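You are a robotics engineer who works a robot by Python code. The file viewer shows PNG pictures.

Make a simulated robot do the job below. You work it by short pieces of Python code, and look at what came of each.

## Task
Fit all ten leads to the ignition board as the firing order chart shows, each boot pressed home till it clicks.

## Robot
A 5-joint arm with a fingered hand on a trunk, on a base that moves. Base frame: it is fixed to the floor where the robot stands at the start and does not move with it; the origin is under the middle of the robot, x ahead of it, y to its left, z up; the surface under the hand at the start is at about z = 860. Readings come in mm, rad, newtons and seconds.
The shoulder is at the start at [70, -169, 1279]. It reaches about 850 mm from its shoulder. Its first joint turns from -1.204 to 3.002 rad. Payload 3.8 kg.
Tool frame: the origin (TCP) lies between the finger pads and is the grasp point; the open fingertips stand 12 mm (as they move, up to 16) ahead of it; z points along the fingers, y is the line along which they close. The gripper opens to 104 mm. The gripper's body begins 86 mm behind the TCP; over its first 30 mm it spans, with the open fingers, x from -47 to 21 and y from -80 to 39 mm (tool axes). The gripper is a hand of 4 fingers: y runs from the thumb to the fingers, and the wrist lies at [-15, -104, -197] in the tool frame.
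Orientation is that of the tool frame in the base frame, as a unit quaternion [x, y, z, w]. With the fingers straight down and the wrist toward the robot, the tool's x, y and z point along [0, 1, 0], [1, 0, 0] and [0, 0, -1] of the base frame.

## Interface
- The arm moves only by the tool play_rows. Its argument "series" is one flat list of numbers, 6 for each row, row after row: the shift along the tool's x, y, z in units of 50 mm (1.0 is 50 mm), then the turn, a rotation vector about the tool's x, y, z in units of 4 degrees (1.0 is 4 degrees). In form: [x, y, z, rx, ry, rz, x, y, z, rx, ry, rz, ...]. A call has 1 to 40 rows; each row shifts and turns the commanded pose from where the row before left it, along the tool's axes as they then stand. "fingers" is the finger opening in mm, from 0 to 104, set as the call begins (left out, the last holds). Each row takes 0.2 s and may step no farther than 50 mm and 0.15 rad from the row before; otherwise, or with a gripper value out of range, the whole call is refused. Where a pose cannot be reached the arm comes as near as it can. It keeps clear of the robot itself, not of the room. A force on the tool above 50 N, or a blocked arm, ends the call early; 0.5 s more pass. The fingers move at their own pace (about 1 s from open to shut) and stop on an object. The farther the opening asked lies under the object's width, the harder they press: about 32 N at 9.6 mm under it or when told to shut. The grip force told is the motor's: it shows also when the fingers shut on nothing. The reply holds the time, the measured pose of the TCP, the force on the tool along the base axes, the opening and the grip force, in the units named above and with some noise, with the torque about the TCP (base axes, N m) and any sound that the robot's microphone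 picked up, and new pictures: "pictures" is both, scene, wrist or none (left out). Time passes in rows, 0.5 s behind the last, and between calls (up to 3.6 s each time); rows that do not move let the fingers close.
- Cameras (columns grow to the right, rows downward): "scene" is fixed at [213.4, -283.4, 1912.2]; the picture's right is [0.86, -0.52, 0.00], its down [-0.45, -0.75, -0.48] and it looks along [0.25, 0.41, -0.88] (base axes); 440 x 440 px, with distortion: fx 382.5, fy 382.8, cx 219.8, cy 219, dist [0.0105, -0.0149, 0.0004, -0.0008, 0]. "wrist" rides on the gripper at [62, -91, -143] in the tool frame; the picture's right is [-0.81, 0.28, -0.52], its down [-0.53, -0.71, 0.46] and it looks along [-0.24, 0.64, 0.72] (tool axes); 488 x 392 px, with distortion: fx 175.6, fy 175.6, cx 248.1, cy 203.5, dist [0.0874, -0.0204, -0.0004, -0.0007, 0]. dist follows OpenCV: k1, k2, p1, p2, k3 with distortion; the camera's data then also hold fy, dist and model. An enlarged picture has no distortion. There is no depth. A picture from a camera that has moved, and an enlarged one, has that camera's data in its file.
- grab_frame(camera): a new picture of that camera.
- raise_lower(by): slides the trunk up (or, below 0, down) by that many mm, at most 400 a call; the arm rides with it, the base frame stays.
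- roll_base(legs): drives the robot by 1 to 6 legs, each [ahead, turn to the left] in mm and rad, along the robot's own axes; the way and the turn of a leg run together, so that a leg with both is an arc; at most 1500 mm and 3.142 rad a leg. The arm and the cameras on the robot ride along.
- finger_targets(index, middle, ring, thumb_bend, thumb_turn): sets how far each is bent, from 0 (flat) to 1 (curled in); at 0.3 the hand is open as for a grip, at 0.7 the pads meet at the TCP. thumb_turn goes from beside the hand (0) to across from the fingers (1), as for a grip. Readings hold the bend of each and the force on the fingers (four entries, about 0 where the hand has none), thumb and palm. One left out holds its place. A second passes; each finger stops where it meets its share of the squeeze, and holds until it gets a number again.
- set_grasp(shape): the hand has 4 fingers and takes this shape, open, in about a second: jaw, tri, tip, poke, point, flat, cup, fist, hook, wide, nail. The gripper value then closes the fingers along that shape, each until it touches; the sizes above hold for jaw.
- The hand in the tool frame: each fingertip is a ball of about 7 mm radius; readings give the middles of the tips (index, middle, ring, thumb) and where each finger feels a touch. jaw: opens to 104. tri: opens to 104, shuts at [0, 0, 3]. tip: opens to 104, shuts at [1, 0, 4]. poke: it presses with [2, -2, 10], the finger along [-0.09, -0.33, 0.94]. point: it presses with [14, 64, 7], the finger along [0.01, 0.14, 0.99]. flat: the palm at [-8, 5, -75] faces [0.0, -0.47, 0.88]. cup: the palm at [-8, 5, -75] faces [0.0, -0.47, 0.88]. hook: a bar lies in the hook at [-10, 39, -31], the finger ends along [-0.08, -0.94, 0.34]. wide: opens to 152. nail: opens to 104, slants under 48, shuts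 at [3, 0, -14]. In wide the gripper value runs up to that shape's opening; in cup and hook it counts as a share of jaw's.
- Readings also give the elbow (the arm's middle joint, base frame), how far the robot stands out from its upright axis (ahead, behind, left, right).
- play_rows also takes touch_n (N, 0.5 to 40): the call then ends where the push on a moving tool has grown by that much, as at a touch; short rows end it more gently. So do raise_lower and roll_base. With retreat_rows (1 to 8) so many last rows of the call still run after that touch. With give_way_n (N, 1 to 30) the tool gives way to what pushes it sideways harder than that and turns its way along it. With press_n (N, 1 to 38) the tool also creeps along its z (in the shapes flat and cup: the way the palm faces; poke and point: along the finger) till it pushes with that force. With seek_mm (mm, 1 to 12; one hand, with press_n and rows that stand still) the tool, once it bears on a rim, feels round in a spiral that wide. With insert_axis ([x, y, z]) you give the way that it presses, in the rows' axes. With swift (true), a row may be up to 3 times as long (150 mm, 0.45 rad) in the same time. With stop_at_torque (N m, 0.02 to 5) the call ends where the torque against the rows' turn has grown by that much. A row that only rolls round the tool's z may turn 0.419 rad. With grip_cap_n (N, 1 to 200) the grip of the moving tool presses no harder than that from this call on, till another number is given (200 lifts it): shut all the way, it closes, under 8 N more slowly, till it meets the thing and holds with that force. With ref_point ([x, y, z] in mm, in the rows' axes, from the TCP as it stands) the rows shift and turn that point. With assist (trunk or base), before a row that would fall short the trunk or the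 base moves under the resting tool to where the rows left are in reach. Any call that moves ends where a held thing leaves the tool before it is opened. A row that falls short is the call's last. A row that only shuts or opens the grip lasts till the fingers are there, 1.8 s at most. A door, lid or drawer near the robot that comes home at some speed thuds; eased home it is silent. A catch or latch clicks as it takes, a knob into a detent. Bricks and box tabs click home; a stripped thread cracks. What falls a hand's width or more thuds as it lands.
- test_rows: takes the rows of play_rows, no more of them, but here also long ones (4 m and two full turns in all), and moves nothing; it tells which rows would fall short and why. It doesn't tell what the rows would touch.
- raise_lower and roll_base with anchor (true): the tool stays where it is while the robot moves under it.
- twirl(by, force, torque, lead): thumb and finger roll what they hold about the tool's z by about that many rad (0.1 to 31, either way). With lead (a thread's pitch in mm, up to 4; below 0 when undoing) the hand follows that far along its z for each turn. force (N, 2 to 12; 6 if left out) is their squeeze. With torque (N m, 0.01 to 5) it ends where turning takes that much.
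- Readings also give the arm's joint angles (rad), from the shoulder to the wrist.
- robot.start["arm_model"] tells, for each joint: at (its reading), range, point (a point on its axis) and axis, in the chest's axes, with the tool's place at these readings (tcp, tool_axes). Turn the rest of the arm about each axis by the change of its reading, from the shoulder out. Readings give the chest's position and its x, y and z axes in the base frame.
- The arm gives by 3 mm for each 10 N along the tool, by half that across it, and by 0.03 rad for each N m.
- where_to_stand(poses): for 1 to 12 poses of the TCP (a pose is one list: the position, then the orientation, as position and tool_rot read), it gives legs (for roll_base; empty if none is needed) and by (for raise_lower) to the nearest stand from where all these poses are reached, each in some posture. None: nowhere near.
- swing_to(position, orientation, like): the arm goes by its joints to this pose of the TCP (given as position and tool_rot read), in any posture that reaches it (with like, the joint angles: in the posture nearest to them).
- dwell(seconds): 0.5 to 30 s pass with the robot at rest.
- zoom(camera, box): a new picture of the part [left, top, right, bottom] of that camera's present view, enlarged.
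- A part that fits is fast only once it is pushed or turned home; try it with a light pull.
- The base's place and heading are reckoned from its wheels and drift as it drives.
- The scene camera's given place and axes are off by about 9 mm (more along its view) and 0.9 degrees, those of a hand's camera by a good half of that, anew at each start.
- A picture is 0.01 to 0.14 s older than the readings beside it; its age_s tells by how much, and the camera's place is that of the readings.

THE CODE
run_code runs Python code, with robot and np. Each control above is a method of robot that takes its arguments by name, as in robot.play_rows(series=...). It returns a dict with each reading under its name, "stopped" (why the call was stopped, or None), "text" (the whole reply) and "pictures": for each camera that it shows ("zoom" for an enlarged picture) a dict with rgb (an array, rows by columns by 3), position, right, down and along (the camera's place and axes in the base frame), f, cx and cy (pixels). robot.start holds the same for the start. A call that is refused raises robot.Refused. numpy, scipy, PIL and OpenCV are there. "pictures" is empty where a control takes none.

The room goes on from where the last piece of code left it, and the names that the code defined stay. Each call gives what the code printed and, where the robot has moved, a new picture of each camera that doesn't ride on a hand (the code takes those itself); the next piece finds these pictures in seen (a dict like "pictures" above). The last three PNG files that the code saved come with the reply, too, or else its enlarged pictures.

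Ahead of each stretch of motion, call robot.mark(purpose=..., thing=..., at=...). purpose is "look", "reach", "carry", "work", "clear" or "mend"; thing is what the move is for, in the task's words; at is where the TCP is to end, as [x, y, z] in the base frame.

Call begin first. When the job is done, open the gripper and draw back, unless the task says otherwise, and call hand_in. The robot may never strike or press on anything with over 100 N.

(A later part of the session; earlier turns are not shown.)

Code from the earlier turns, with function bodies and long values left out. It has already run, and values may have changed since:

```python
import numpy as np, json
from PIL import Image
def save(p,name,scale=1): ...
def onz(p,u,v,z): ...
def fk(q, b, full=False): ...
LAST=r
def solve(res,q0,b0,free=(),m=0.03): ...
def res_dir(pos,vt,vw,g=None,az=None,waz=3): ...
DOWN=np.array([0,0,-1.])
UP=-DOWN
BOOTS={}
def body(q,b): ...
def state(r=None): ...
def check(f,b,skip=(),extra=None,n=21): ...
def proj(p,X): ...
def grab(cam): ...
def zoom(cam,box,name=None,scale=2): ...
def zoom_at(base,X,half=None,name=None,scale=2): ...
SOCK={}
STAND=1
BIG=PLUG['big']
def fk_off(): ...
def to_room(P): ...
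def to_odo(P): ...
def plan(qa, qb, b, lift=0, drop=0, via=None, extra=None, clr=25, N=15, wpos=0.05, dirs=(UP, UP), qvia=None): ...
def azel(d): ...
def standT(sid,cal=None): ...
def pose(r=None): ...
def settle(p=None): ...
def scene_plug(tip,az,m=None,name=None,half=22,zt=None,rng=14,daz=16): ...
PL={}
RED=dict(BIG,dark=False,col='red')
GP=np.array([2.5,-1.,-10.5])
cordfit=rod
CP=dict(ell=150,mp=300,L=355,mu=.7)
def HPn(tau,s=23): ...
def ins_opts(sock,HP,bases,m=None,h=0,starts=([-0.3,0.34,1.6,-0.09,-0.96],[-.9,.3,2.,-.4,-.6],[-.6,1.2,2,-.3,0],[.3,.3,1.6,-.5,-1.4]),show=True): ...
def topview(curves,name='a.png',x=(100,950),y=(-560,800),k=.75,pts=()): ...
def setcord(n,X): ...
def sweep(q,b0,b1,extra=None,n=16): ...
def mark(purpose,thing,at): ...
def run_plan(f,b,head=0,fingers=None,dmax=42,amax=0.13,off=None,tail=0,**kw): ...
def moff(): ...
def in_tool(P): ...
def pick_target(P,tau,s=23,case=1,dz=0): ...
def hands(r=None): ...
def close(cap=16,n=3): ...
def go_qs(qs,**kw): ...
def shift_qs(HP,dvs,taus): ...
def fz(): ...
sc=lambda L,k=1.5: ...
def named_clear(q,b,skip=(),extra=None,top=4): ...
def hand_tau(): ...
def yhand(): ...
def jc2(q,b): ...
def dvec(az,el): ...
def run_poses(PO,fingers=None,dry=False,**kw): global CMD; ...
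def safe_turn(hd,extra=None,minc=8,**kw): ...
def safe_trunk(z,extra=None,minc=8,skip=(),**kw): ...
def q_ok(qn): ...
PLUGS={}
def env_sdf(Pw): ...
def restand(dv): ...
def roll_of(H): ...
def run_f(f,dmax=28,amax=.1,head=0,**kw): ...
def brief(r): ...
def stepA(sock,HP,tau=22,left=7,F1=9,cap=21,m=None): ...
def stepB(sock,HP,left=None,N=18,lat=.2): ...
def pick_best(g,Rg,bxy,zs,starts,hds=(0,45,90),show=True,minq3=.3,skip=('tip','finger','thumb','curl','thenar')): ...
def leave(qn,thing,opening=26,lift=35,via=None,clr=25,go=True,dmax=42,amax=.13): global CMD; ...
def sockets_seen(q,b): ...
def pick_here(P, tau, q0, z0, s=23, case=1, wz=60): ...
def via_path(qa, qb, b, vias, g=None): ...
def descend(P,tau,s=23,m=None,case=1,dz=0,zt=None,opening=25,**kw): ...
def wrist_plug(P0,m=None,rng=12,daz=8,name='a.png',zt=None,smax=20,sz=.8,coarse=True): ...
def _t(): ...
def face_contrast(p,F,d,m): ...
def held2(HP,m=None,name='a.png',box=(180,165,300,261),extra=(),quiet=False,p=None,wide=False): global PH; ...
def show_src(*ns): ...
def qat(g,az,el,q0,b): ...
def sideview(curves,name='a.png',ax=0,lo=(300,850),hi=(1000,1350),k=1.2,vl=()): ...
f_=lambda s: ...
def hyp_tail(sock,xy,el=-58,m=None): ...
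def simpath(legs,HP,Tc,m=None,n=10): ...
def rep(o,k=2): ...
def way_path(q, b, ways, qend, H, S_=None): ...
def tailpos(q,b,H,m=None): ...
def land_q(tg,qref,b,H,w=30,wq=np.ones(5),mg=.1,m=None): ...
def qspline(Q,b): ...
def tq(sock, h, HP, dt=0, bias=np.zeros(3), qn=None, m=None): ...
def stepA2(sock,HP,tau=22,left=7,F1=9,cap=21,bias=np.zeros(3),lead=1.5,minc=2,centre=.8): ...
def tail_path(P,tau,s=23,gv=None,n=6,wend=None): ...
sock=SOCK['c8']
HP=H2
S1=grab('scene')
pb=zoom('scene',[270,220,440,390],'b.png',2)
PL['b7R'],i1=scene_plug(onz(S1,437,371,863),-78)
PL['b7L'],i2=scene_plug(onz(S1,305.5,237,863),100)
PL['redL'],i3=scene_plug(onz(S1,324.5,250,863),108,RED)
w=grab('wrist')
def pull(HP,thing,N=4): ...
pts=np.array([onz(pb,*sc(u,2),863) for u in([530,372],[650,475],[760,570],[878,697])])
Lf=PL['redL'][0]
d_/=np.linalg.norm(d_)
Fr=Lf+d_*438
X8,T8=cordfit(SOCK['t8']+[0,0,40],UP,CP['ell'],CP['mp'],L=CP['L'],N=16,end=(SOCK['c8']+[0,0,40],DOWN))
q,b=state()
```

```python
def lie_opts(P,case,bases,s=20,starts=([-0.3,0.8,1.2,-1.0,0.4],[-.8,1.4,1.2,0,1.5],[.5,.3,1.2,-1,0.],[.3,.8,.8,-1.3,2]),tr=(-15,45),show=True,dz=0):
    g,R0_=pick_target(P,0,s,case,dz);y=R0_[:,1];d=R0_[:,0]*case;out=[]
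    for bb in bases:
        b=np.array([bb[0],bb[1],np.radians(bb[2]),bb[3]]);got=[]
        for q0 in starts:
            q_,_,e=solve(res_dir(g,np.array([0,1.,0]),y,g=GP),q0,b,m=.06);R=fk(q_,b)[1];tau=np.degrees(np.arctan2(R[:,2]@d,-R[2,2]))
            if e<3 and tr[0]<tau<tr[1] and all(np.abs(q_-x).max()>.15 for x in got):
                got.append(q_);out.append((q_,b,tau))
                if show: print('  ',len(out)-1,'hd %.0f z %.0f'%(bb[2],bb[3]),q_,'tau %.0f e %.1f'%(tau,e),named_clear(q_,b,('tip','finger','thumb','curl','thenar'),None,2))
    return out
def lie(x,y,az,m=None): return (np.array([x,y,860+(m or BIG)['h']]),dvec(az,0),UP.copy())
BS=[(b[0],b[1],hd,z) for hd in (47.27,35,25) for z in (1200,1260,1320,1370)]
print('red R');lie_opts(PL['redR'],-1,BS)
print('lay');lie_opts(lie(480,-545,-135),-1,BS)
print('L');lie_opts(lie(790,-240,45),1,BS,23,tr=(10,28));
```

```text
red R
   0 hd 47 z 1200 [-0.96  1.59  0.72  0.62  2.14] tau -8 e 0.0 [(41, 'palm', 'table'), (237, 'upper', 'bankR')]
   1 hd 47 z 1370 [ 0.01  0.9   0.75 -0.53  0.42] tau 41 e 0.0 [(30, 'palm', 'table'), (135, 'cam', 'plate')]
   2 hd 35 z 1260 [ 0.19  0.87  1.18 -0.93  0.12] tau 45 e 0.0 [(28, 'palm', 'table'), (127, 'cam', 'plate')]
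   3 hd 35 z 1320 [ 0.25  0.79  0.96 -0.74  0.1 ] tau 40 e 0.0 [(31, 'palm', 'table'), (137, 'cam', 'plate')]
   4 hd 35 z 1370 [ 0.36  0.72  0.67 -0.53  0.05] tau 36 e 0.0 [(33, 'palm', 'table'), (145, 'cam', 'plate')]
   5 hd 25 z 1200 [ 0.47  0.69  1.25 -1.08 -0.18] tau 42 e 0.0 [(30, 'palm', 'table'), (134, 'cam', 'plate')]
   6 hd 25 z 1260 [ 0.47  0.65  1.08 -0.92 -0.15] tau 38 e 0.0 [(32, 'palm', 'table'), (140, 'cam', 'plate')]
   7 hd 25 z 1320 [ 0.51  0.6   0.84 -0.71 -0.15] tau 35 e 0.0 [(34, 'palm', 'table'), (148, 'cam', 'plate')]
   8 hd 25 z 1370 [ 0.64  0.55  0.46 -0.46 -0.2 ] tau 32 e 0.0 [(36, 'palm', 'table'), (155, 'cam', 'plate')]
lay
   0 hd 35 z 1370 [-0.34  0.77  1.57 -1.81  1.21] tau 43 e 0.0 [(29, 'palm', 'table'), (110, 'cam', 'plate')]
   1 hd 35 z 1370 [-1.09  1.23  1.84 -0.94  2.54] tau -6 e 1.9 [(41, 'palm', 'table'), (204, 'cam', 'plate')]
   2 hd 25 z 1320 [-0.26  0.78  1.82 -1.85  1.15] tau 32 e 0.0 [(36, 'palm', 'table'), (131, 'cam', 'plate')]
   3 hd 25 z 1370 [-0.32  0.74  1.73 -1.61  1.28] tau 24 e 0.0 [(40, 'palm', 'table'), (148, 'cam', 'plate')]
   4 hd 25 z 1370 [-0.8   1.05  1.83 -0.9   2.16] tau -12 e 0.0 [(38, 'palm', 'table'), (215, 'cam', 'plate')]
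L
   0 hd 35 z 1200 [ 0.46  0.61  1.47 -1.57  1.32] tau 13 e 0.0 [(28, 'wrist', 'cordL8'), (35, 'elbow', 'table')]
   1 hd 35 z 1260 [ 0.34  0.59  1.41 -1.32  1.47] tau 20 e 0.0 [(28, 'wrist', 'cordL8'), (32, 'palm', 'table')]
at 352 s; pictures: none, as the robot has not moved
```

```python
BS=[(b[0],b[1],hd,z) for hd in (47.27,41) for z in (1370,1410,1450)]
for P_l in (lie(480,-545,-135),lie(520,-535,-128),lie(450,-500,-140)):
    print('lay',P_l[0]);lie_opts(P_l,-1,BS,tr=(-15,55),starts=([-0.34,.77,1.57,-1.8,1.2],[-1,1.2,1.8,-.9,2.4]))
BS=[(b[0],b[1],hd,z) for hd in (47.27,41,35) for z in (1180,1220,1260,1300,1340)]
for P_l in (lie(790,-240,45),lie(790,-210,52)):
    print('L',P_l[0]);lie_opts(P_l,1,BS,23,tr=(8,32),starts=([.34,.6,1.4,-1.3,1.5],[-.6,1.4,1.4,0,2.4]))
print('tc');ins_opts(to_odo(SOCK['tc']),HPn(22,23),[(b[0],b[1],hd,z) for hd in (47.27,53,58,63) for z in (1380,1420,1460)],h=-30,starts=([-0.48,0.57,1.76,0.05,-0.83],));
```

```text
lay [ 480.  -545.   867.4]
   0 hd 47 z 1450 [-0.34  0.68  1.12 -1.59  1.28] tau 51 e 0.0 [(23, 'palm', 'table'), (99, 'cam', 'plate')]
   1 hd 47 z 1450 [-0.95  0.88  1.52 -0.84  2.3 ] tau 0 e 0.0 [(46, 'palm', 'table'), (194, 'cam', 'plate')]
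   2 hd 41 z 1370 [-0.35  0.77  1.44 -1.88  1.15] tau 54 e 0.0 [(17, 'cam', 'table'), (95, 'cam', 'plate')]
   3 hd 41 z 1410 [-0.36  0.73  1.37 -1.71  1.25] tau 47 e 0.0 [(26, 'palm', 'table'), (103, 'cam', 'plate')]
   4 hd 41 z 1410 [-1.02  1.04  1.69 -0.89  2.4 ] tau -3 e 0.0 [(44, 'palm', 'table'), (201, 'cam', 'plate')]
   5 hd 41 z 1450 [-0.37  0.69  1.3  -1.51  1.35] tau 39 e 0.0 [(32, 'palm', 'table'), (117, 'cam', 'plate')]
   6 hd 41 z 1450 [-0.83  0.86  1.54 -0.88  2.14] tau -0 e 0.0 [(46, 'palm', 'table'), (196, 'cam', 'plate')]
lay [ 520.  -535.   867.4]
   0 hd 47 z 1410 [-0.37  0.75  1.26 -1.64  1.19] tau 52 e 0.0 [(22, 'palm', 'table'), (86, 'cam', 'plate')]
   1 hd 47 z 1410 [-1.09  1.08  1.6  -0.77  2.45] tau -2 e 0.0 [(45, 'palm', 'table'), (194, 'cam', 'plate')]
   2 hd 47 z 1450 [-0.37  0.72  1.18 -1.46  1.29] tau 43 e 0.0 [(29, 'palm', 'table'), (98, 'cam', 'plate')]
   3 hd 47 z 1450 [-0.89  0.91  1.44 -0.74  2.19] tau -0 e 0.0 [(46, 'palm', 'table'), (192, 'cam', 'plate')]
   4 hd 41 z 1370 [-0.35  0.8   1.47 -1.75  1.14] tau 48 e 0.0 [(25, 'palm', 'table'), (90, 'cam', 'plate')]
   5 hd 41 z 1410 [-0.36  0.76  1.4  -1.57  1.23] tau 41 e 0.0 [(31, 'palm', 'table'), (103, 'cam', 'plate')]
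   6 hd 41 z 1410 [-0.95  1.06  1.61 -0.78  2.29] tau -4 e 0.0 [(44, 'palm', 'table'), (199, 'cam', 'plate')]
   7 hd 41 z 1450 [-0.38  0.73  1.32 -1.36  1.34] tau 32 e 0.0 [(36, 'palm', 'table'), (122, 'cam', 'plate')]
   8 hd 41 z 1450 [-0.77  0.88  1.46 -0.75  2.04] tau -2 e 0.0 [(45, 'palm', 'table'), (195, 'cam', 'plate')]
lay [ 450.  -500.   867.4]
   0 hd 47 z 1410 [-1.08  0.95  1.82 -1.07  2.52] tau -2 e 0.0 [(45, 'palm', 'table'), (162, 'cam', 'plate')]
   1 hd 47 z 1450 [-0.33  0.62  1.22 -1.75  1.34] tau 50 e 0.0 [(23, 'palm', 'table'), (61, 'cam', 'plate')]
   2 hd 47 z 1450 [-0.91  0.8   1.66 -1.06  2.28] tau 1 e 0.0 [(46, 'palm', 'table'), (156, 'cam', 'plate')]
   3 hd 41 z 1410 [-0.36  0.66  1.49 -1.85  1.34] tau 45 e 0.0 [(28, 'palm', 'table'), (71, 'cam', 'plate')]
   4 hd 41 z 1410 [-0.94  0.92  1.83 -1.12  2.33] tau -3 e 0.0 [(45, 'palm', 'table'), (162, 'cam', 'plate')]
   5 hd 41 z 1450 [-0.4   0.63  1.44 -1.64  1.47] tau 35 e 0.0 [(34, 'palm', 'table'), (90, 'cam', 'plate')]
   6 hd 41 z 1450 [-0.76  0.76  1.67 -1.15  2.07] tau 3 e 0.0 [(46, 'palm', 'table'), (153, 'cam', 'plate')]
L [ 790.  -240.   867.4]
   0 hd 41 z 1300 [ 0.34  0.64  1.24 -1.37  1.42] tau 8 e 0.0 [(27, 'fore', 'cordL8'), (41, 'palm', 'table')]
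   1 hd 41 z 1340 [ 0.23  0.63  1.21 -1.12  1.59] tau 18 e 0.0 [(28, 'wrist', 'cordL8'), (33, 'palm', 'table')]
   2 hd 41 z 1340 [ 0.13  0.66  1.27 -0.95  1.76] tau 28 e 0.0 [(24, 'palm', 'table'), (37, 'wrist', 'cordL8')]
   3 hd 35 z 1180 [ 0.5   0.61  1.49 -1.63  1.29] tau 12 e 0.0 [(22, 'elbow', 'table'), (29, 'wrist', 'cordL8')]
   4 hd 35 z 1220 [ 0.42  0.6   1.45 -1.5   1.36] tau 15 e 0.0 [(28, 'wrist', 'cordL8'), (36, 'palm', 'table')]
   5 hd 35 z 1260 [ 0.34  0.59  1.41 -1.32  1.47] tau 20 e 0.0 [(28, 'wrist', 'cordL8'), (32, 'palm', 'table')]
   6 hd 35 z 1300 [ 0.22  0.59  1.36 -1.03  1.64] tau 31 e 2.5 [(22, 'palm', 'table'), (42, 'wrist', 'cordL8')]
L [ 790.  -210.   867.4]
   0 hd 41 z 1300 [ 0.36  0.61  1.25 -1.32  1.32] tau 9 e 0.0 [(13, 'fore', 'cordL8'), (41, 'palm', 'table')]
   1 hd 41 z 1340 [ 0.29  0.59  1.18 -1.11  1.43] tau 15 e 0.0 [(18, 'wrist', 'cordL8'), (36, 'palm', 'table')]
   2 hd 35 z 1180 [ 0.53  0.57  1.47 -1.59  1.18] tau 12 e 0.0 [(18, 'fore', 'cordL8'), (20, 'elbow', 'table')]
   3 hd 35 z 1220 [ 0.46  0.56  1.43 -1.46  1.24] tau 14 e 0.0 [(19, 'wrist', 'cordL8'), (37, 'palm', 'table')]
   4 hd 35 z 1260 [ 0.39  0.54  1.38 -1.3   1.31] tau 18 e 0.0 [(18, 'wrist', 'cordL8'), (34, 'palm', 'table')]
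   5 hd 35 z 1300 [ 0.32  0.53  1.31 -1.09  1.41] tau 23 e 0.0 [(21, 'wrist', 'cordL8'), (29, 'palm', 'table')]
tc
b [  18.4 -200.9] hd 47 z 1380 [-0.38  0.23  2.04 -0.4  -1.11] zaz 9 sv 70 elbow [ 182. -385. 1062.] (1.4, 'finger', 'boott7')
b [  18.4 -200.9] hd 47 z 1420 [-0.37  0.19  1.9  -0.26 -1.15] zaz 9 sv 73 elbow [ 175. -375. 1098.] (1.2, 'finger', 'boott7')
b [  18.4 -200.9] hd 47 z 1460 [-0.34  0.16  1.74 -0.13 -1.18] zaz 9 sv 74 elbow [ 172. -363. 1134.] (0.9, 'finger', 'boott7')
b [  18.4 -200.9] hd 53 z 1380 [-0.49  0.5   2.04 -0.26 -0.87] zaz 20 sv 52 elbow [ 258. -437. 1104.] (7.2, 'thenar', 'cap')
b [  18.4 -200.9] hd 53 z 1420 [-0.46  0.4   1.9  -0.16 -0.96] zaz 18 sv 64 elbow [ 234. -417. 1127.] (7.2, 'thenar', 'cap')
b [  18.4 -200.9] hd 53 z 1460 [-0.42  0.33  1.75 -0.06 -1.02] zaz 16 sv 69 elbow [ 219. -396. 1155.] (6.9, 'finger', 'boott7')
b [  18.4 -200.9] hd 58 z 1380 [-0.64  0.84  1.94  0.09 -0.65] zaz 39 sv 41 elbow [ 355. -459. 1181.] (7.2, 'thenar', 'cap')
b [  18.4 -200.9] hd 58 z 1420 [-0.57  0.62  1.86  0.03 -0.79] zaz 30 sv 55 elbow [ 301. -441. 1171.] (7.2, 'thenar', 'cap')
b [  18.4 -200.9] hd 58 z 1460 [-0.51  0.49  1.73  0.07 -0.89] zaz 25 sv 63 elbow [ 270. -417. 1183.] (7.2, 'thenar', 'cap')
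b [  18.4 -200.9] hd 63 z 1380 [-0.74  1.08  1.74  0.52 -0.58] zaz 60 sv 64 elbow [ 429. -428. 1242.] (-5.8, 'thumb', 'boott8')
b [  18.4 -200.9] hd 63 z 1420 [-0.67  0.84  1.74  0.32 -0.68] zaz 46 sv 58 elbow [ 372. -436. 1224.] (5.4, 'thumb', 'boott8')
b [  18.4 -200.9] hd 63 z 1460 [-0.6   0.65  1.66  0.26 -0.78] zaz 36 sv 61 elbow [ 325. -422. 1219.] (7.2, 'thenar', 'cap')
at 352 s; pictures: none, as the robot has not moved
```

```python
q,b=state();bg=b.copy();bg[2]=np.radians(35);bg[3]=1320
def lie_q(P,case,b,q0,h=0,s=20):
    g,R0_=pick_target(P,0,s,case);y=R0_[:,1];d=R0_[:,0]*case
    q_,_,e=solve(res_dir(g+[0,0,h],np.array([0,1.,0]),y,g=GP),q0,b,m=.05);R=fk(q_,b)[1];print(q_,'tau %.0f e %.1f'%(np.degrees(np.arctan2(R[:,2]@d,-R[2,2])),e),named_clear(q_,b,(),None,2));return q_
qg=lie_q(PL['redR'],-1,bg,[0.25,0.79,0.96,-0.74,0.1]);qp=lie_q(PL['redR'],-1,bg,qg,60)
s_,nm=body(qg,bg);print(sorted([(round(float(x[2]-x[3]-860),1),n) for x,n in zip(s_,nm)])[:12])
f=leave(qp,'cylinder 8 boot',go=False);print(check(f,b,(),None,31),sweep(qp,b,bg))
```

```text
[ 0.25  0.79  0.96 -0.74  0.1 ] tau 40 e 0.0 [(1, 'tip', 'table'), (137, 'cam', 'plate')]
[ 0.19  0.87  1.18 -0.93  0.12] tau 45 e 0.0 [(60, 'tip', 'table'), (157, 'cam', 'plate')]
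[(1.3, 'tip'), (2.5, 'tip'), (3.1, 'tip'), (5.5, 'tip'), (6.7, 'finger'), (11.9, 'thumb'), (14.6, 'finger'), (17.1, 'thenar'), (19.2, 'thumb'), (21.6, 'finger'), (23.2, 'curl'), (24.4, 'curl')]
0.00 [ 587. -180.  948.]  [-0.65  1.21  1.57  0.73 -0.41] (-0.6, 'curl', 'bootc8')
0.20 [ 573. -216.  958.]  [-0.71  1.28  1.44  1.03 -0.39] (24.2, 'tip', 'bootc8')
0.40 [ 650. -242.  952.]  [-0.61  1.26  1.31  0.91 -0.3 ] (22.6, 'tip', 'bankR')
0.60 [ 747. -262.  934.]  [-0.41  1.14  1.27  0.43 -0.18] (57.9, 'cam', 'table')
0.80 [ 815. -294.  920.]  [-0.14  0.98  1.25 -0.22 -0.04] (51.0, 'thenar', 'table')
1.00 [ 827. -323.  930.]  [ 0.19  0.87  1.18 -0.93  0.12] (60.5, 'tip', 'table')
(((-0.6, 'curl', 'bootc8'), np.float64(0.0)), np.float64(0.44)) ((60.1, 'tip', 'table'), np.float64(1.0))
at 352 s; pictures: none, as the robot has not moved
```

```python
f=leave(qp,'cylinder 8 boot',lift=32,clr=30)
mark('reach','red lead, right boot',fk(qp,bg)[0]);safe_turn(35);settle();CMD=pose()
w=grab('wrist');save(w,'a.png',2);print(proj(w,PL['redR'][0]),proj(w,PL['b7R'][0]))
```

```text
0.00 [ 587. -180.  948.]  [-0.65  1.21  1.57  0.73 -0.41] (-0.6, 'curl', 'bootc8')
0.20 [ 573. -220.  958.]  [-0.71  1.27  1.43  1.06 -0.38] (27.6, 'tip', 'bootc8')
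0.40 [ 646. -248.  955.]  [-0.62  1.27  1.28  0.97 -0.28] (28.4, 'tip', 'bankR')
0.60 [ 740. -265.  937.]  [-0.43  1.16  1.24  0.52 -0.16] (59.7, 'cam', 'table')
0.80 [ 815. -295.  921.]  [-0.16  0.99  1.23 -0.15 -0.02] (50.8, 'thenar', 'table')
1.00 [ 827. -323.  930.]  [ 0.19  0.87  1.18 -0.93  0.12] (60.5, 'tip', 'table')
t356 pos[ 755.5 -259.7  931. ] q[-0.41  1.14  1.25  0.48 -0.16] b(16.1 -200.7 47.27 z1320.3) F[-0.9, 0.1, 0.0] gap26.0 ff0.0  ["out of reach, approached as far as the arm can: row 10 (row 10: the arm can't take that pose from this posture; short by 12.0 mm and 0.052 rad)"]
   rows 21 err [-78.2  74.    9. ] [-64.9 -13.7 -44.6]
Traceback (most recent call last):
  File "code243", line 1, in <module>
    f=leave(qp,'cylinder 8 boot',lift=32,clr=30)
  File "code179", line 6, in leave
    F=fz();CMD=(t-F*[.5,.5,.55],R);mark('clear',thing,fk(qn,b)[0]);run_plan(f,b,head=1,fingers=opening,off=moff(),dmax=dmax,amax=amax);settle();CMD=pose()
                                                                   ~~~~~~~~^^^^^^^^^^^^^^^^^^^^^^^^^^^^^^^^^^^^^^^^^^^^^^^^^^^^^^^^^^^
  File "code103", line 6, in run_plan
    return run_poses([CMD]*head+PO+[PO[-1]]*tail,fingers,**kw)
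  File "code159", line 14, in run_poses
    if bad or(r['stopped'] is not None and 'touch_n' not in kw): raise Short('move ended early')
                                                                 ^^^^^^^^^^^^^^^^^^^^^^^^^^^^^^^
Short: move ended early
at 356 s; pictures: scene
```

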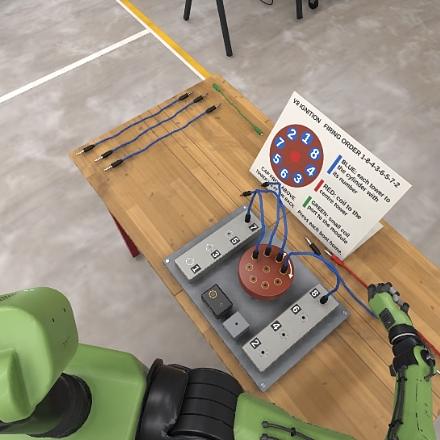

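```python
settle();CMD=pose();q,b=state();print(fk_off())
f=plan(q,qp,b,clr=30);print(check(f,b))
mark('reach','red lead, right boot',fk(qp,bg)[0]);run_plan(f,b,off=moff(),dmax=36,amax=.12);settle();CMD=pose()
safe_turn(35);settle();CMD=pose()
w=grab('wrist');save(w,'a.png',2);print(proj(w,PL['redR'][0]),proj(w,PL['b7R'][0]))
```

```text
(array([-0.22, -1.45,  0.99]), array([0.05, 0.  , 0.17]))
(((51.2, 'thenar', 'table'), np.float64(0.4)), np.float64(0.74))
t359 pos[ 830.1 -332.6  921.3] q[ 0.19  0.87  1.19 -0.93  0.12] b(16.4 -200.3 47.27 z1320.3) F[-0.3, -0.5, -0.2] gap26.0 ff0.0  
   rows 13 err [-1.3  0.9 -0.6] [-0.  0. -0.]
turn (60, 'tip', 'table') (59.6, 'tip', 'table')
t360 pos[ 782.6 -505.5  922.3] q[ 0.19  0.87  1.18 -0.93  0.11] b(16.4 -200.4 34.82 z1320.3) F[0.3, 0.4, 1.1] gap26.0 ff0.1  
[[203.11 232.18]] [[142.  215.5]]
at 360 s; pictures: scene, a.png
```

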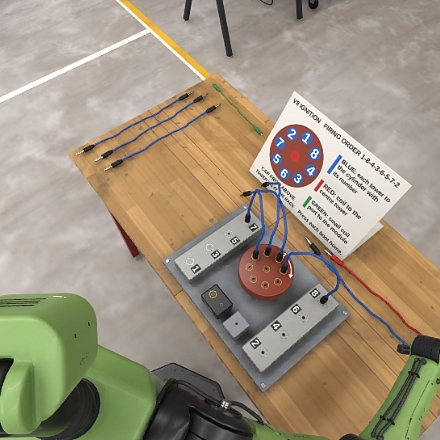

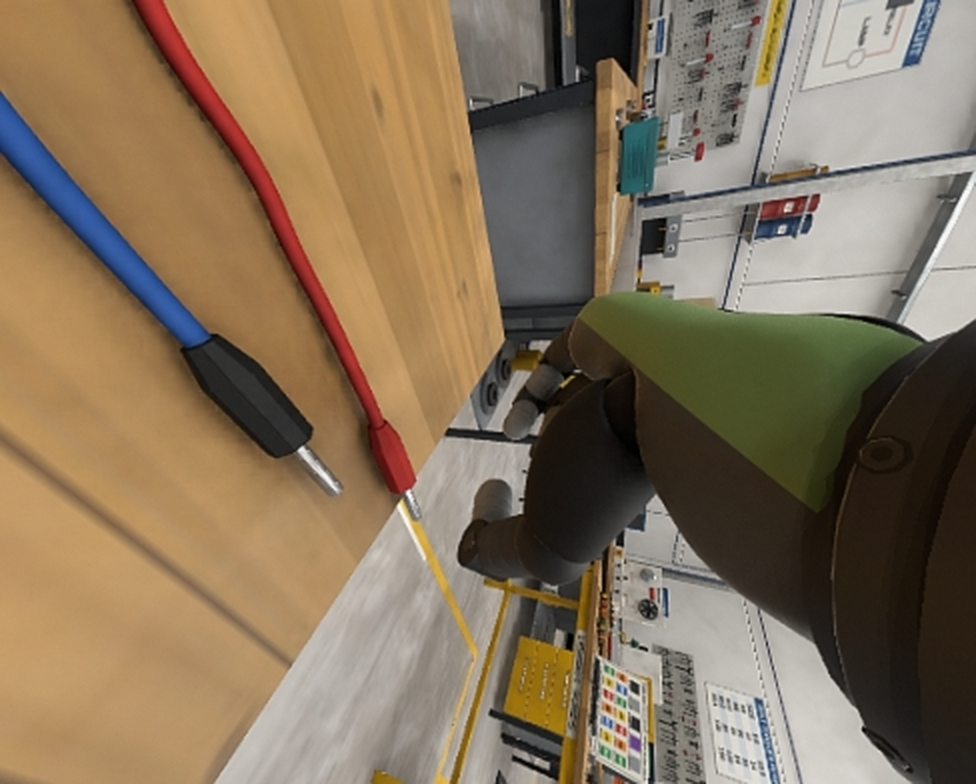

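```python
for uv in ([505,340],[445,437],[400,500],[300,650],[220,775],[470,120]): print(onz(w,*sc(uv,2),860).round())
Pb=wrist_plug(PL['b7R'],name='b.png')
F0_=onz(w,*sc([402,488],2),867.4);Rr=onz(w,*sc([380,425],2),867.4);d_=(F0_-Rr)/np.linalg.norm(F0_-Rr);print(F0_,azel(d_))
Pr=wrist_plug((F0_,d_,UP.copy()),RED,name='a.png')
```

```text
[1004. -489.  860.]
[ 858. -511.  860.]
[ 799. -515.  860.]
[ 724. -525.  860.]
[ 689. -531.  860.]
[ 985. -320.  860.]
face [ 749.3  -439.13  871.3 ] az -78.3 el 5.2 score 1.00 fit 72/88 0.09 moved [-1.78 -2.82  3.79] u [-0.23  0.04  0.97]
[ 795.74 -502.21  867.4 ] (np.float64(-88.82882672373586), np.float64(0.0))
face [ 797.01 -500.14  867.64] az -85.7 el 0.5 score 0.99 fit 81/85 0.10 moved [1.27 2.07 0.24] u [0.04 0.01 1.  ]
at 360 s; pictures: b.png, a.png
```

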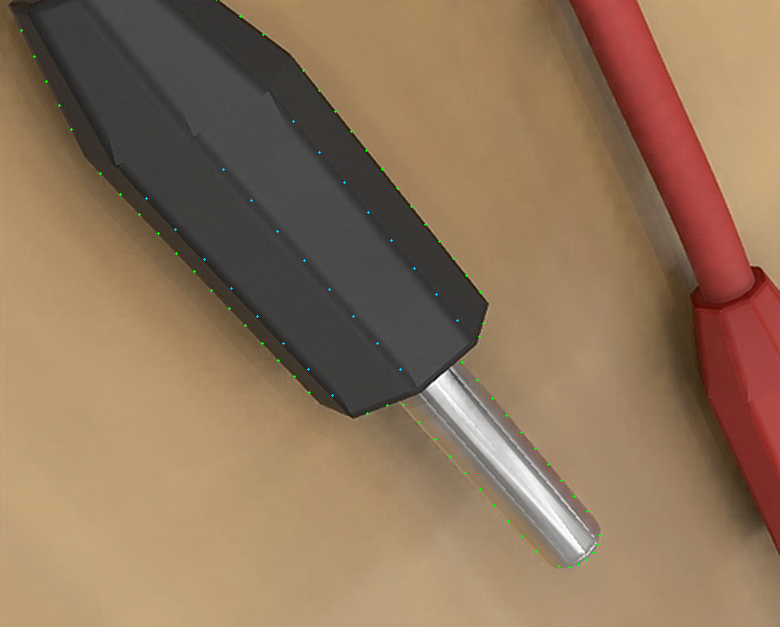

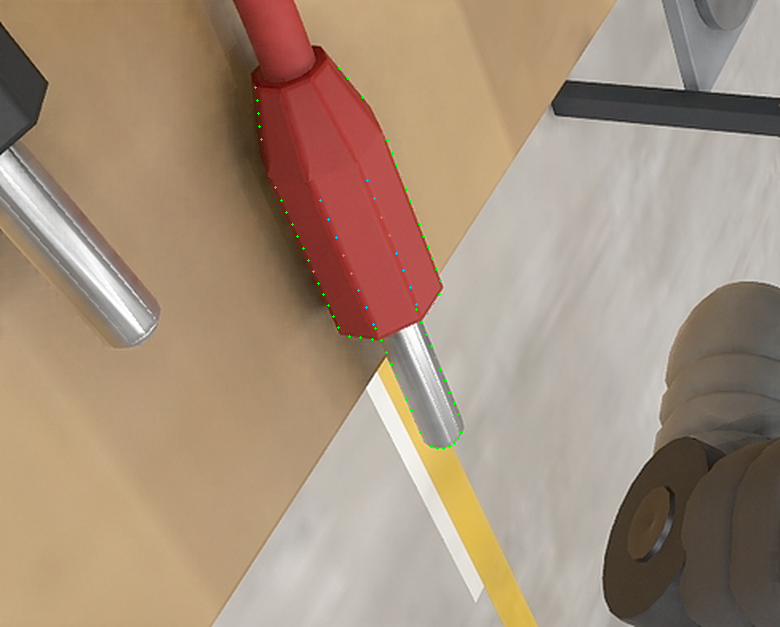

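```python
PL['redR']=Pr;print(type(PLUGS),{k:np.round(v[0]) for k,v in PLUGS.items()})
def plug_clear(q,b,P,m=None):
    m=m or BIG;s_,nm=body(q,b);c=to_room(s_[:,:3]);A_=np.array([np.r_[P[0]+P[1]*x,(m['rp'] if x>0 else m['rb'] if x>-m['L'] else 3.3)] for x in np.arange(-100,m['pin']-1,3.)])
    D=np.linalg.norm(c[:,None]-A_[None,:,:3],axis=2)-s_[:,3:4]-A_[None,:,3];i=D.min(1).argmin();return round(float(D.min()),1),nm[i]
q,b=state()
for s in (20,13):
    qg=lie_q(Pr,-1,b,q,0.5,s);print(s,plug_clear(qg,b,PL['b7R']))
# held pose, case B
t,R=fk(qg,b);B_,o_=standT(STAND);HB=(R.T@(to_odo(Pr[0])-t),R.T@B_.T@Pr[1],np.array([0,1.,0]));print(HB)
def lie_T(Pa,Pb,N=16):
    # cord from the rear of Pa to plug Pb, both lying
    P0=Pa[0]-40*Pa[1];P3=Pb[0]-40*Pb[1];s=np.linspace(0,1,N+1)[:,None];B_=(1-s)**3*P0+3*s*(1-s)**2*(P0-Pa[1]*110)+3*s*s*(1-s)*(P3-Pb[1]*110)+s**3*P3;T=np.diff(B_,axis=0);T/=np.linalg.norm(T,axis=1)[:,None];return np.vstack([T,Pb[1]])
Tr=lie_T(Pr,PL['redL'])
bl=b.copy();bl[3]=1380
Pl=lie(470,-522,-138);ql=lie_q(Pl,-1,bl,[-0.34,.77,1.57,-1.8,1.2],3,13)
def holdq(g,az,b,q0,el=0):
    y=np.cross(DOWN,-dvec(az,0));q_,_,e=solve(res_dir(to_odo(np.array(g,float)),np.array([0,1.,0]),y,g=GP),q0,b,m=.08);print(q_,'e %.1f'%e,'pin',np.round(azel(fk(q_,b)[1]@HB[1])));return q_
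q1=holdq((800,-570,1020),-88,bl,qg);q2=holdq((740,-640,1060),-100,bl,q1);q3=holdq((600,-620,990),-120,bl,(q2+ql)/2)
fD=qspline([qg,q1,q2,q3,ql],bl)
o=simpath([('b',qg,b,bl),('q',fD,bl)],HB,Tr,n=10);rep(o[10:],1)
topview([(X,(255,0,0)) for X,_ in o[::2]],pts=[X[-1] for X,_ in o],y=(-750,300),k=.9)
```

```text
<class 'dict'> {'L1': array([611., 243., 885.]), 'L2': array([684., 241., 887.])}
[ 0.34  0.78  0.87 -0.84  0.22] tau 34 e 0.0 [(2, 'tip', 'table'), (136, 'cam', 'plate')]
20 (6.0, 'thumb')
[ 0.34  0.78  0.86 -0.83  0.22] tau 35 e 0.0 [(2, 'tip', 'table'), (141, 'cam', 'plate')]
13 (9.7, 'thenar')
(array([-8.31, -1.  , -3.27]), array([-0.83, -0.  ,  0.56]), array([0., 1., 0.]))
[-0.34  0.73  1.61 -1.84  1.27] tau 40 e 0.0 [(4, 'tip', 'table'), (102, 'cam', 'plate')]
[ 0.25  0.97  1.   -0.96  0.17] e 0.0 pin [-88.  13.]
[-0.01  1.13  1.18 -1.22  0.4 ] e 0.0 pin [-100.   24.]
[-0.28  1.04  1.44 -1.68  0.77] e 0.0 pin [-120.   26.]
   rear [ 794. -460.  927.] tail [724. -49. 865.] [101.   0.] top 927
   rear [ 803. -502.  976.] tail [ 735. -103.  862.] [101.  -4.] top 976
   rear [ 797. -547. 1016.] tail [ 746. -161.  861.] [99. -8.] top 1016
   rear [ 772. -592. 1042.] tail [ 753. -215.  861.] [ 94. -10.] top 1042
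   rear [ 736. -618. 1049.] tail [ 755. -246.  861.] [ 89. -10.] top 1049
   rear [ 693. -621. 1032.] tail [ 757. -248.  862.] [83. -6.] top 1032
   rear [ 644. -611. 1002.] tail [ 761. -247.  866.] [78.  2.] top 1002
   rear [ 597. -592.  967.] tail [ 768. -237.  867.] [76.  2.] top 967
   rear [ 559. -565.  932.] tail [ 781. -226.  867.] [72.  2.] top 932
   rear [ 528. -533.  897.] tail [ 795. -220.  866.] [67.  2.] top 897
   rear [ 500. -495.  867.] tail [ 806. -218.  866.] [60.  2.] top 867
   rear [ 500. -495.  867.] tail [ 806. -218.  866.] [60.  2.] top 867
at 360 s; pictures: a.png
```

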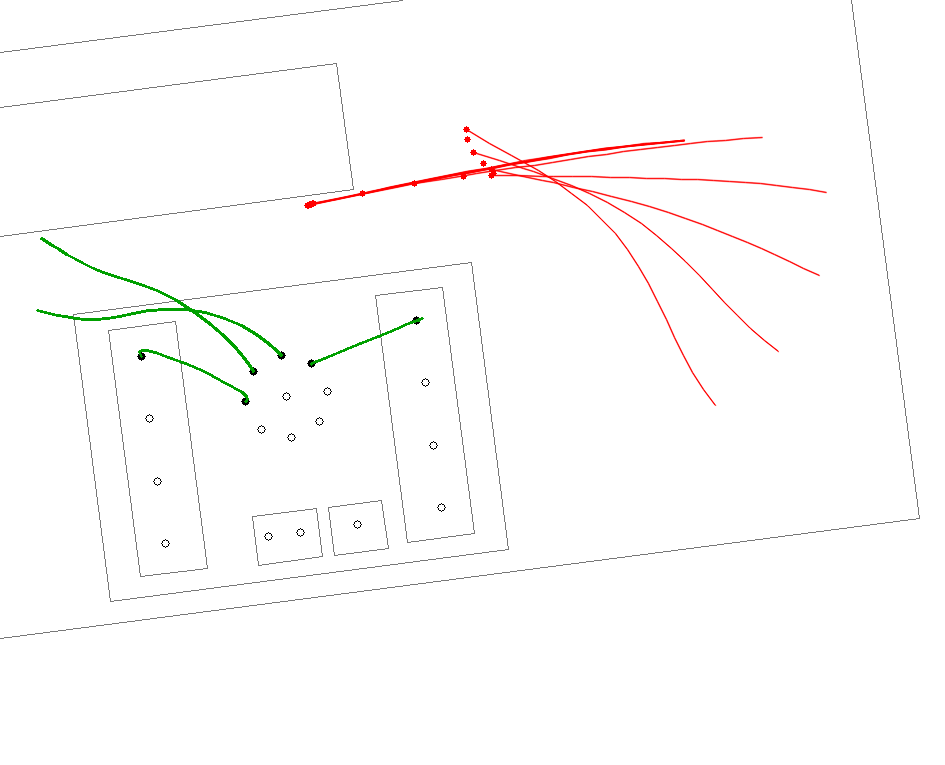

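```python
def lie_qs(P,case,hs,s=20,q0=None,dzg=0):
    q,b=state();t,R=pose();tm,Rm=fk(q,b);dR=R@Rm.T;off=t-tm;g,R0_=pick_target(P,0,s,case);y=R0_[:,1];d=R0_[:,0]*case;qq=q if q0 is None else q0;qs=[]
    for h in hs:
        qq,_,e=solve(lambda t_,R_:np.r_[t_+off+dR@R_@GP-g-[0,0,h+dzg],200*((dR@R_)[:,1]-y)],qq,b,m=.05);qs.append(qq);R_=fk(qq,b)[1]
        print(h,qq,'tau %.0f e %.1f'%(np.degrees(np.arctan2(R_[:,2]@d,-R_[2,2])),e),named_clear(qq,b,(),None,2))
    return qs
Pr=(np.r_[Pr[0][:2],867.4],Pr[1],Pr[2]);qs=lie_qs(Pr,-1,(34,14,5,1),s=15)
q,b=state();qs=[(q+qs[0])/2]+qs
mark('reach','red lead, right boot',fk(qs[-1],b)[0]);r=go_qs(qs,touch_n=5);settle();hands()
Ft,dt,_=in_tool(Pr);s_=(Ft-GP)@dt;print('s %.1f'%s_,Ft-dt*s_-GP,dt)
zoom('wrist',[180,165,300,261],'a.png',1.5);
```

```text
34 [ 0.31  0.82  1.   -0.95  0.22] tau 37 e 0.0 [(33, 'tip', 'table'), (149, 'cam', 'plate')]
14 [ 0.33  0.79  0.92 -0.87  0.22] tau 36 e 0.0 [(13, 'tip', 'table'), (142, 'cam', 'plate')]
5 [ 0.34  0.78  0.88 -0.84  0.22] tau 35 e 0.0 [(4, 'tip', 'table'), (139, 'cam', 'plate')]
1 [ 0.35  0.78  0.86 -0.83  0.22] tau 35 e 0.0 [(0, 'tip', 'table'), (138, 'cam', 'plate')]
t363 pos[ 781.  -513.5  859.6] q[ 0.35  0.78  0.86 -0.83  0.22] b(16.2 -200.8 34.85 z1320.3) F[0.0, -0.8, 0.2] gap26.0 ff0.1  
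   rows 5 err [-0.4  0.9 -1.6] [-0.1  0.  -0.1]
  tips [1.9, 20.6, -13.1] [1.5, -21.2, -15.0] ff [0.0, 0.0, 0.0, 0.0, 0.0, 0.0] touch None M [0.02, 0.03, 0.0]
s 16.3 [-0.23 -0.76 -0.33] [-0.83 -0.    0.56]
at 363 s; pictures: scene, a.png
```

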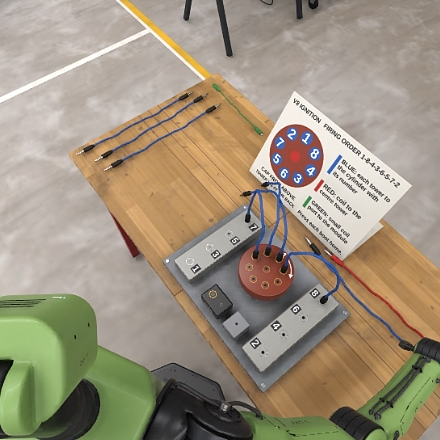

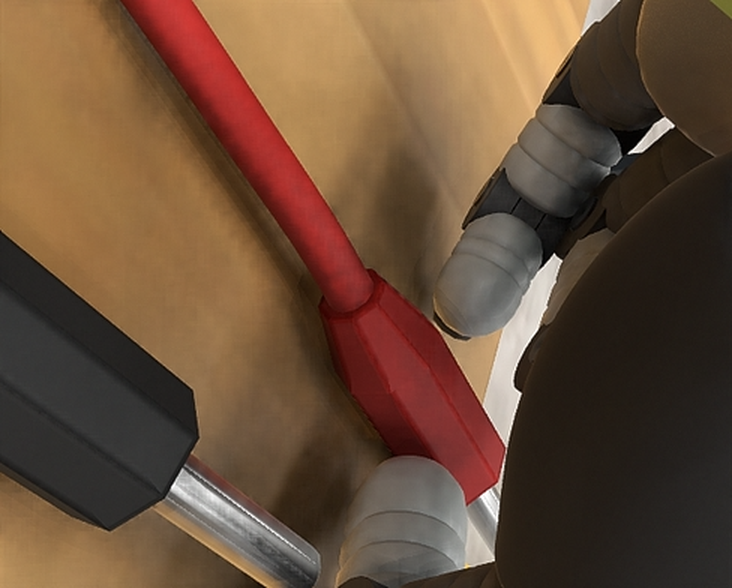

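```python
t,R=CMD;PO=[(t+[0,0,-1.2],R)]*5
r=run_poses(PO,fingers=0,grip_cap_n=16);hands();settle()
zoom('wrist',[180,165,300,261],'a.png',1.5);
```

```text
t365 pos[ 780.9 -513.8  858.8] q[ 0.35  0.78  0.85 -0.82  0.21] b(16.0 -200.6 34.85 z1320.3) F[-0.7, -0.1, 0.1] gap10.7 ff7.1  ['mean force: [-0.07, -0.19, 0.15]']
   rows 5 err [-0.5  0.6 -1.2] [-0.1  0.1 -0.3]
  tips [2.9, 11.6, -13.0] [3.4, -15.4, -15.2] ff [5.8, 0.1, 0.1, 0.0, 6.2, 0.0] touch [[2.2, 6.3, -12.0], [2.8, -9.5, -14.5]] M [0.01, 0.02, 0.02]
at 365 s; pictures: scene, a.png
```

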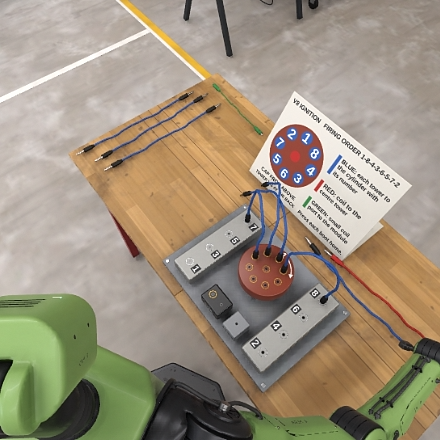

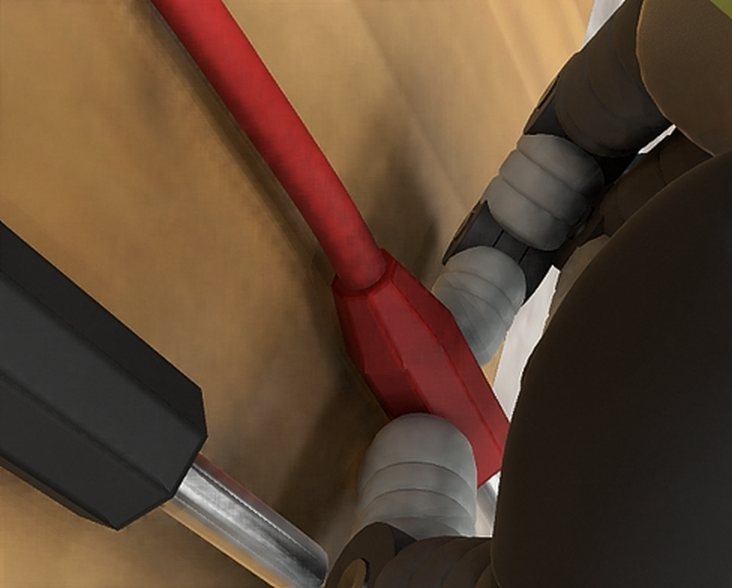

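```python
r=close(17,4);print(LAST['text'][-400:])
```

```text
t366 pos[ 781.1 -513.8  858.7] q[ 0.35  0.78  0.85 -0.82  0.21] b(16.1 -200.7 34.85 z1320.3) F[-0.2, -0.6, 0.6] gap10.8 ff7.0  ['mean force: [-0.7, 0.01, 0.37]']
  tips [3.0, 12.0, -14.8] [2.9, -14.4, -16.1] ff [6.6, 0.0, 0.1, 0.0, 7.1, 0.1] touch [[2.3, 7.1, -10.6], [3.2, -9.5, -14.0]] M [-0.01, 0.01, -0.03]
0.0, -0.819, 0.213]
elbow: [399.1, -432.2, 1102.8]
joints allow a turn about the tool's z of: [0.0, 0.0]
trunk travel left (down, up): [-773.0, 167.0]
robot x, y, heading: [14.6, -198.1, 0.605]
stands out: [516.0, 272.0, 309.0, 721.0]
chest position: [16.1, -200.7, 1320.3]
chest axes: [[0.8207, 0.5714, 0.0001], [-0.5714, 0.8207, 0.0002], [0.0001, -0.0002, 1.0]]
stops so far: 1, the hardest at 53 N
at 366 s; pictures: scene
```

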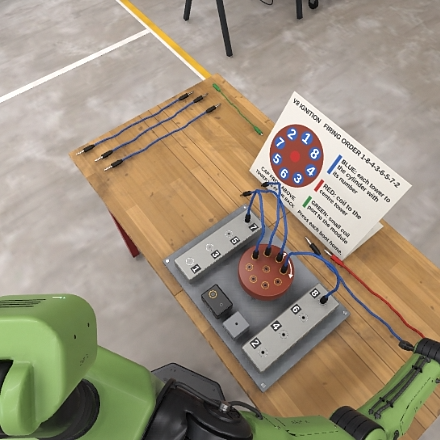

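```python
mark('mend','red lead, right boot',pose()[0])
t,R=CMD;r=run_poses([(t+[0,0,-.8],R)]*2,fingers=20);hands()
r=close(16,5);settle()
zoom('wrist',[180,165,300,261],'a.png',1.5);
```

```text
t367 pos[ 781.7 -513.9  857.7] q[ 0.35  0.78  0.85 -0.82  0.21] b(16.0 -200.6 34.85 z1320.3) F[-0.9, -0.7, 1.1] gap21.5 ff0.0  
   rows 2 err [ 0.3  0.5 -1.5] [-0.1  0.1 -0.3]
  tips [2.5, 17.6, -13.7] [3.0, -17.8, -14.6] ff [0.2, 0.1, 0.1, 0.0, 0.7, 0.1] touch [None, [9.2, -13.1, -8.1]] M [0.04, 0.02, -0.01]
t368 pos[ 781.8 -513.9  858. ] q[ 0.35  0.78  0.85 -0.82  0.21] b(15.9 -200.5 34.85 z1320.3) F[0.4, -0.2, 2.9] gap12.3 ff7.4  ['mean force: [0.1, 0.34, 1.03]']
  tips [2.3, 12.9, -13.6] [3.1, -13.0, -14.5] ff [7.7, 0.0, 0.0, 0.0, 5.8, 0.1] touch [[2.6, 8.2, -10.6], [3.1, -8.4, -14.8]] M [0.0, 0.0, -0.03]
at 368 s; pictures: scene, a.png
```

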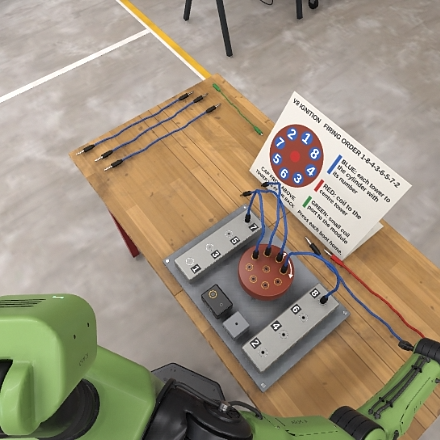

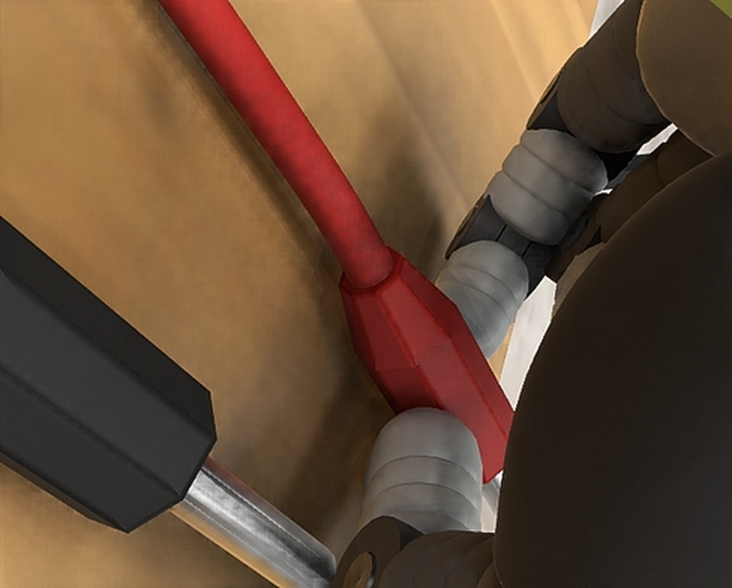

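```python
mark('carry','red lead, out into the open',pose()[0]+[0,0,60]);safe_trunk(1380);settle();CMD=pose();hands()
zoom('wrist',[180,165,300,261],'a.png',1.5);
```

```text
trunk (5, 'tip', 'table')
t370 pos[ 779.9 -512.2  917.3] q[ 0.35  0.78  0.85 -0.82  0.22] b(14.8 -200.4 34.85 z1380.8) F[0.6, -0.7, -0.6] gap11.7 ff6.4  
  tips [3.2, 13.3, -13.6] [2.2, -13.3, -14.9] ff [5.4, 0.0, 0.1, 0.0, 5.4, 0.1] touch [[2.8, 7.5, -12.8], [3.0, -6.5, -15.4]] M [0.0, -0.01, 0.01]
at 370 s; pictures: scene, a.png
```

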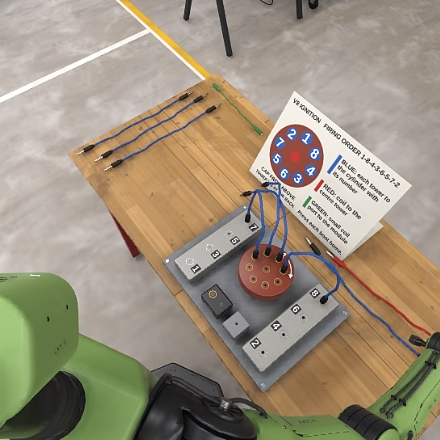

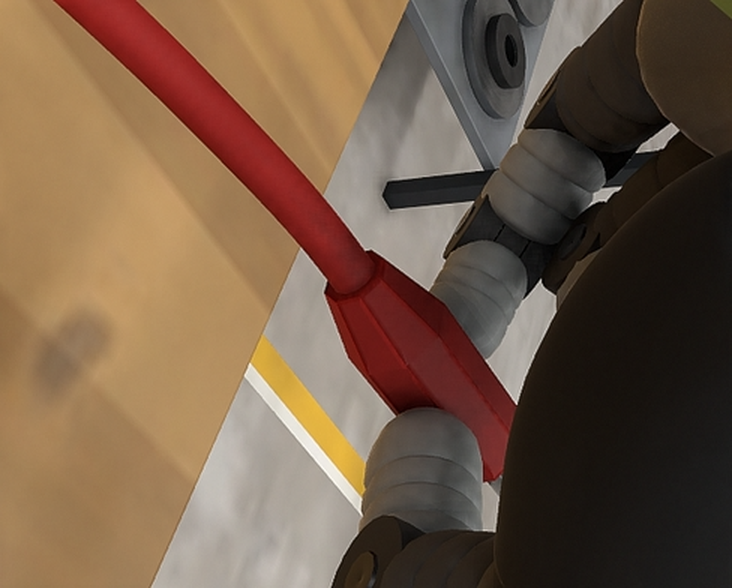

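```python
q,b=state();bl=b.copy()
ql=lie_q(lie(465,-520,-138),-1,bl,[-0.34,.77,1.57,-1.8,1.2],2,16)
q1=holdq((795,-535,1040),-88,bl,q);q2=holdq((735,-575,1110),-102,bl,q1);q3=holdq((590,-575,1020),-124,bl,(q2+ql)/2)
fD=qspline([q,q1,q2,q3,ql],bl);print(check(fD,bl,('tip','finger')))
b0=b.copy();b0[3]=1320
o=simpath([('b',q,b0,bl),('q',fD,bl)],HB,Tr,n=10);rep(o[10:],1)
Pn=o[-1][0];dn=o[-1][1][-1];Pn=lie(*(Pn[-2][:2]),azel(dn)[0]);print(Pn)
lie_opts(Pn,1,[(b[0],b[1],34.85,z) for z in (1220,1250,1280,1310,1340)],23,tr=(8,32),starts=([.34,.6,1.4,-1.3,1.3],));
```

```text
[-0.34  0.73  1.62 -1.83  1.28] tau 39 e 0.0 [(3, 'tip', 'table'), (99, 'cam', 'plate')]
[ 0.24  0.96  1.15 -1.1   0.18] e 0.0 pin [-88.  13.]
[ 0.09  1.13  1.39 -1.5   0.33] e 0.0 pin [-102.   23.]
[-0.2   1.03  1.56 -1.9   0.75] e 0.0 pin [-124.   25.]
(((13.4, 'thumb', 'table'), np.float64(1.0)), np.float64(0.08))
   rear [ 792. -457.  925.] tail [724. -45. 865.] [101.   0.] top 925
   rear [ 799. -482.  979.] tail [731. -83. 862.] [101.  -5.] top 979
   rear [ 794. -507. 1031.] tail [ 740. -127.  861.] [100. -10.] top 1031
   rear [ 773. -534. 1077.] tail [ 747. -176.  860.] [ 96. -17.] top 1077
   rear [ 737. -551. 1100.] tail [ 749. -208.  860.] [ 91. -21.] top 1100
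   rear [ 692. -557. 1085.] tail [ 749. -211.  860.] [ 84. -15.] top 1085
   rear [ 642. -558. 1046.] tail [ 751. -210.  862.] [79. -4.] top 1046
   rear [ 595. -553. 1000.] tail [ 756. -207.  867.] [74.  2.] top 1000
   rear [ 557. -540.  954.] tail [ 764. -199.  867.] [72.  2.] top 954
   rear [ 526. -519.  908.] tail [ 774. -191.  867.] [68.  2.] top 908
   rear [ 497. -491.  866.] tail [ 783. -190.  866.] [63.  2.] top 866
   rear [ 497. -491.  866.] tail [ 783. -190.  866.] [63.  2.] top 866
(array([ 769.55, -217.1 ,  867.4 ]), array([0.46, 0.89, 0.  ]), array([-0., -0.,  1.]))
   0 hd 35 z 1340 [ 0.36  0.5   1.18 -1.09  1.1 ] tau 10 e 0.0 [(24, 'wrist', 'cordL8'), (40, 'palm', 'table')]
at 370 s; pictures: none, as the robot has not moved
```

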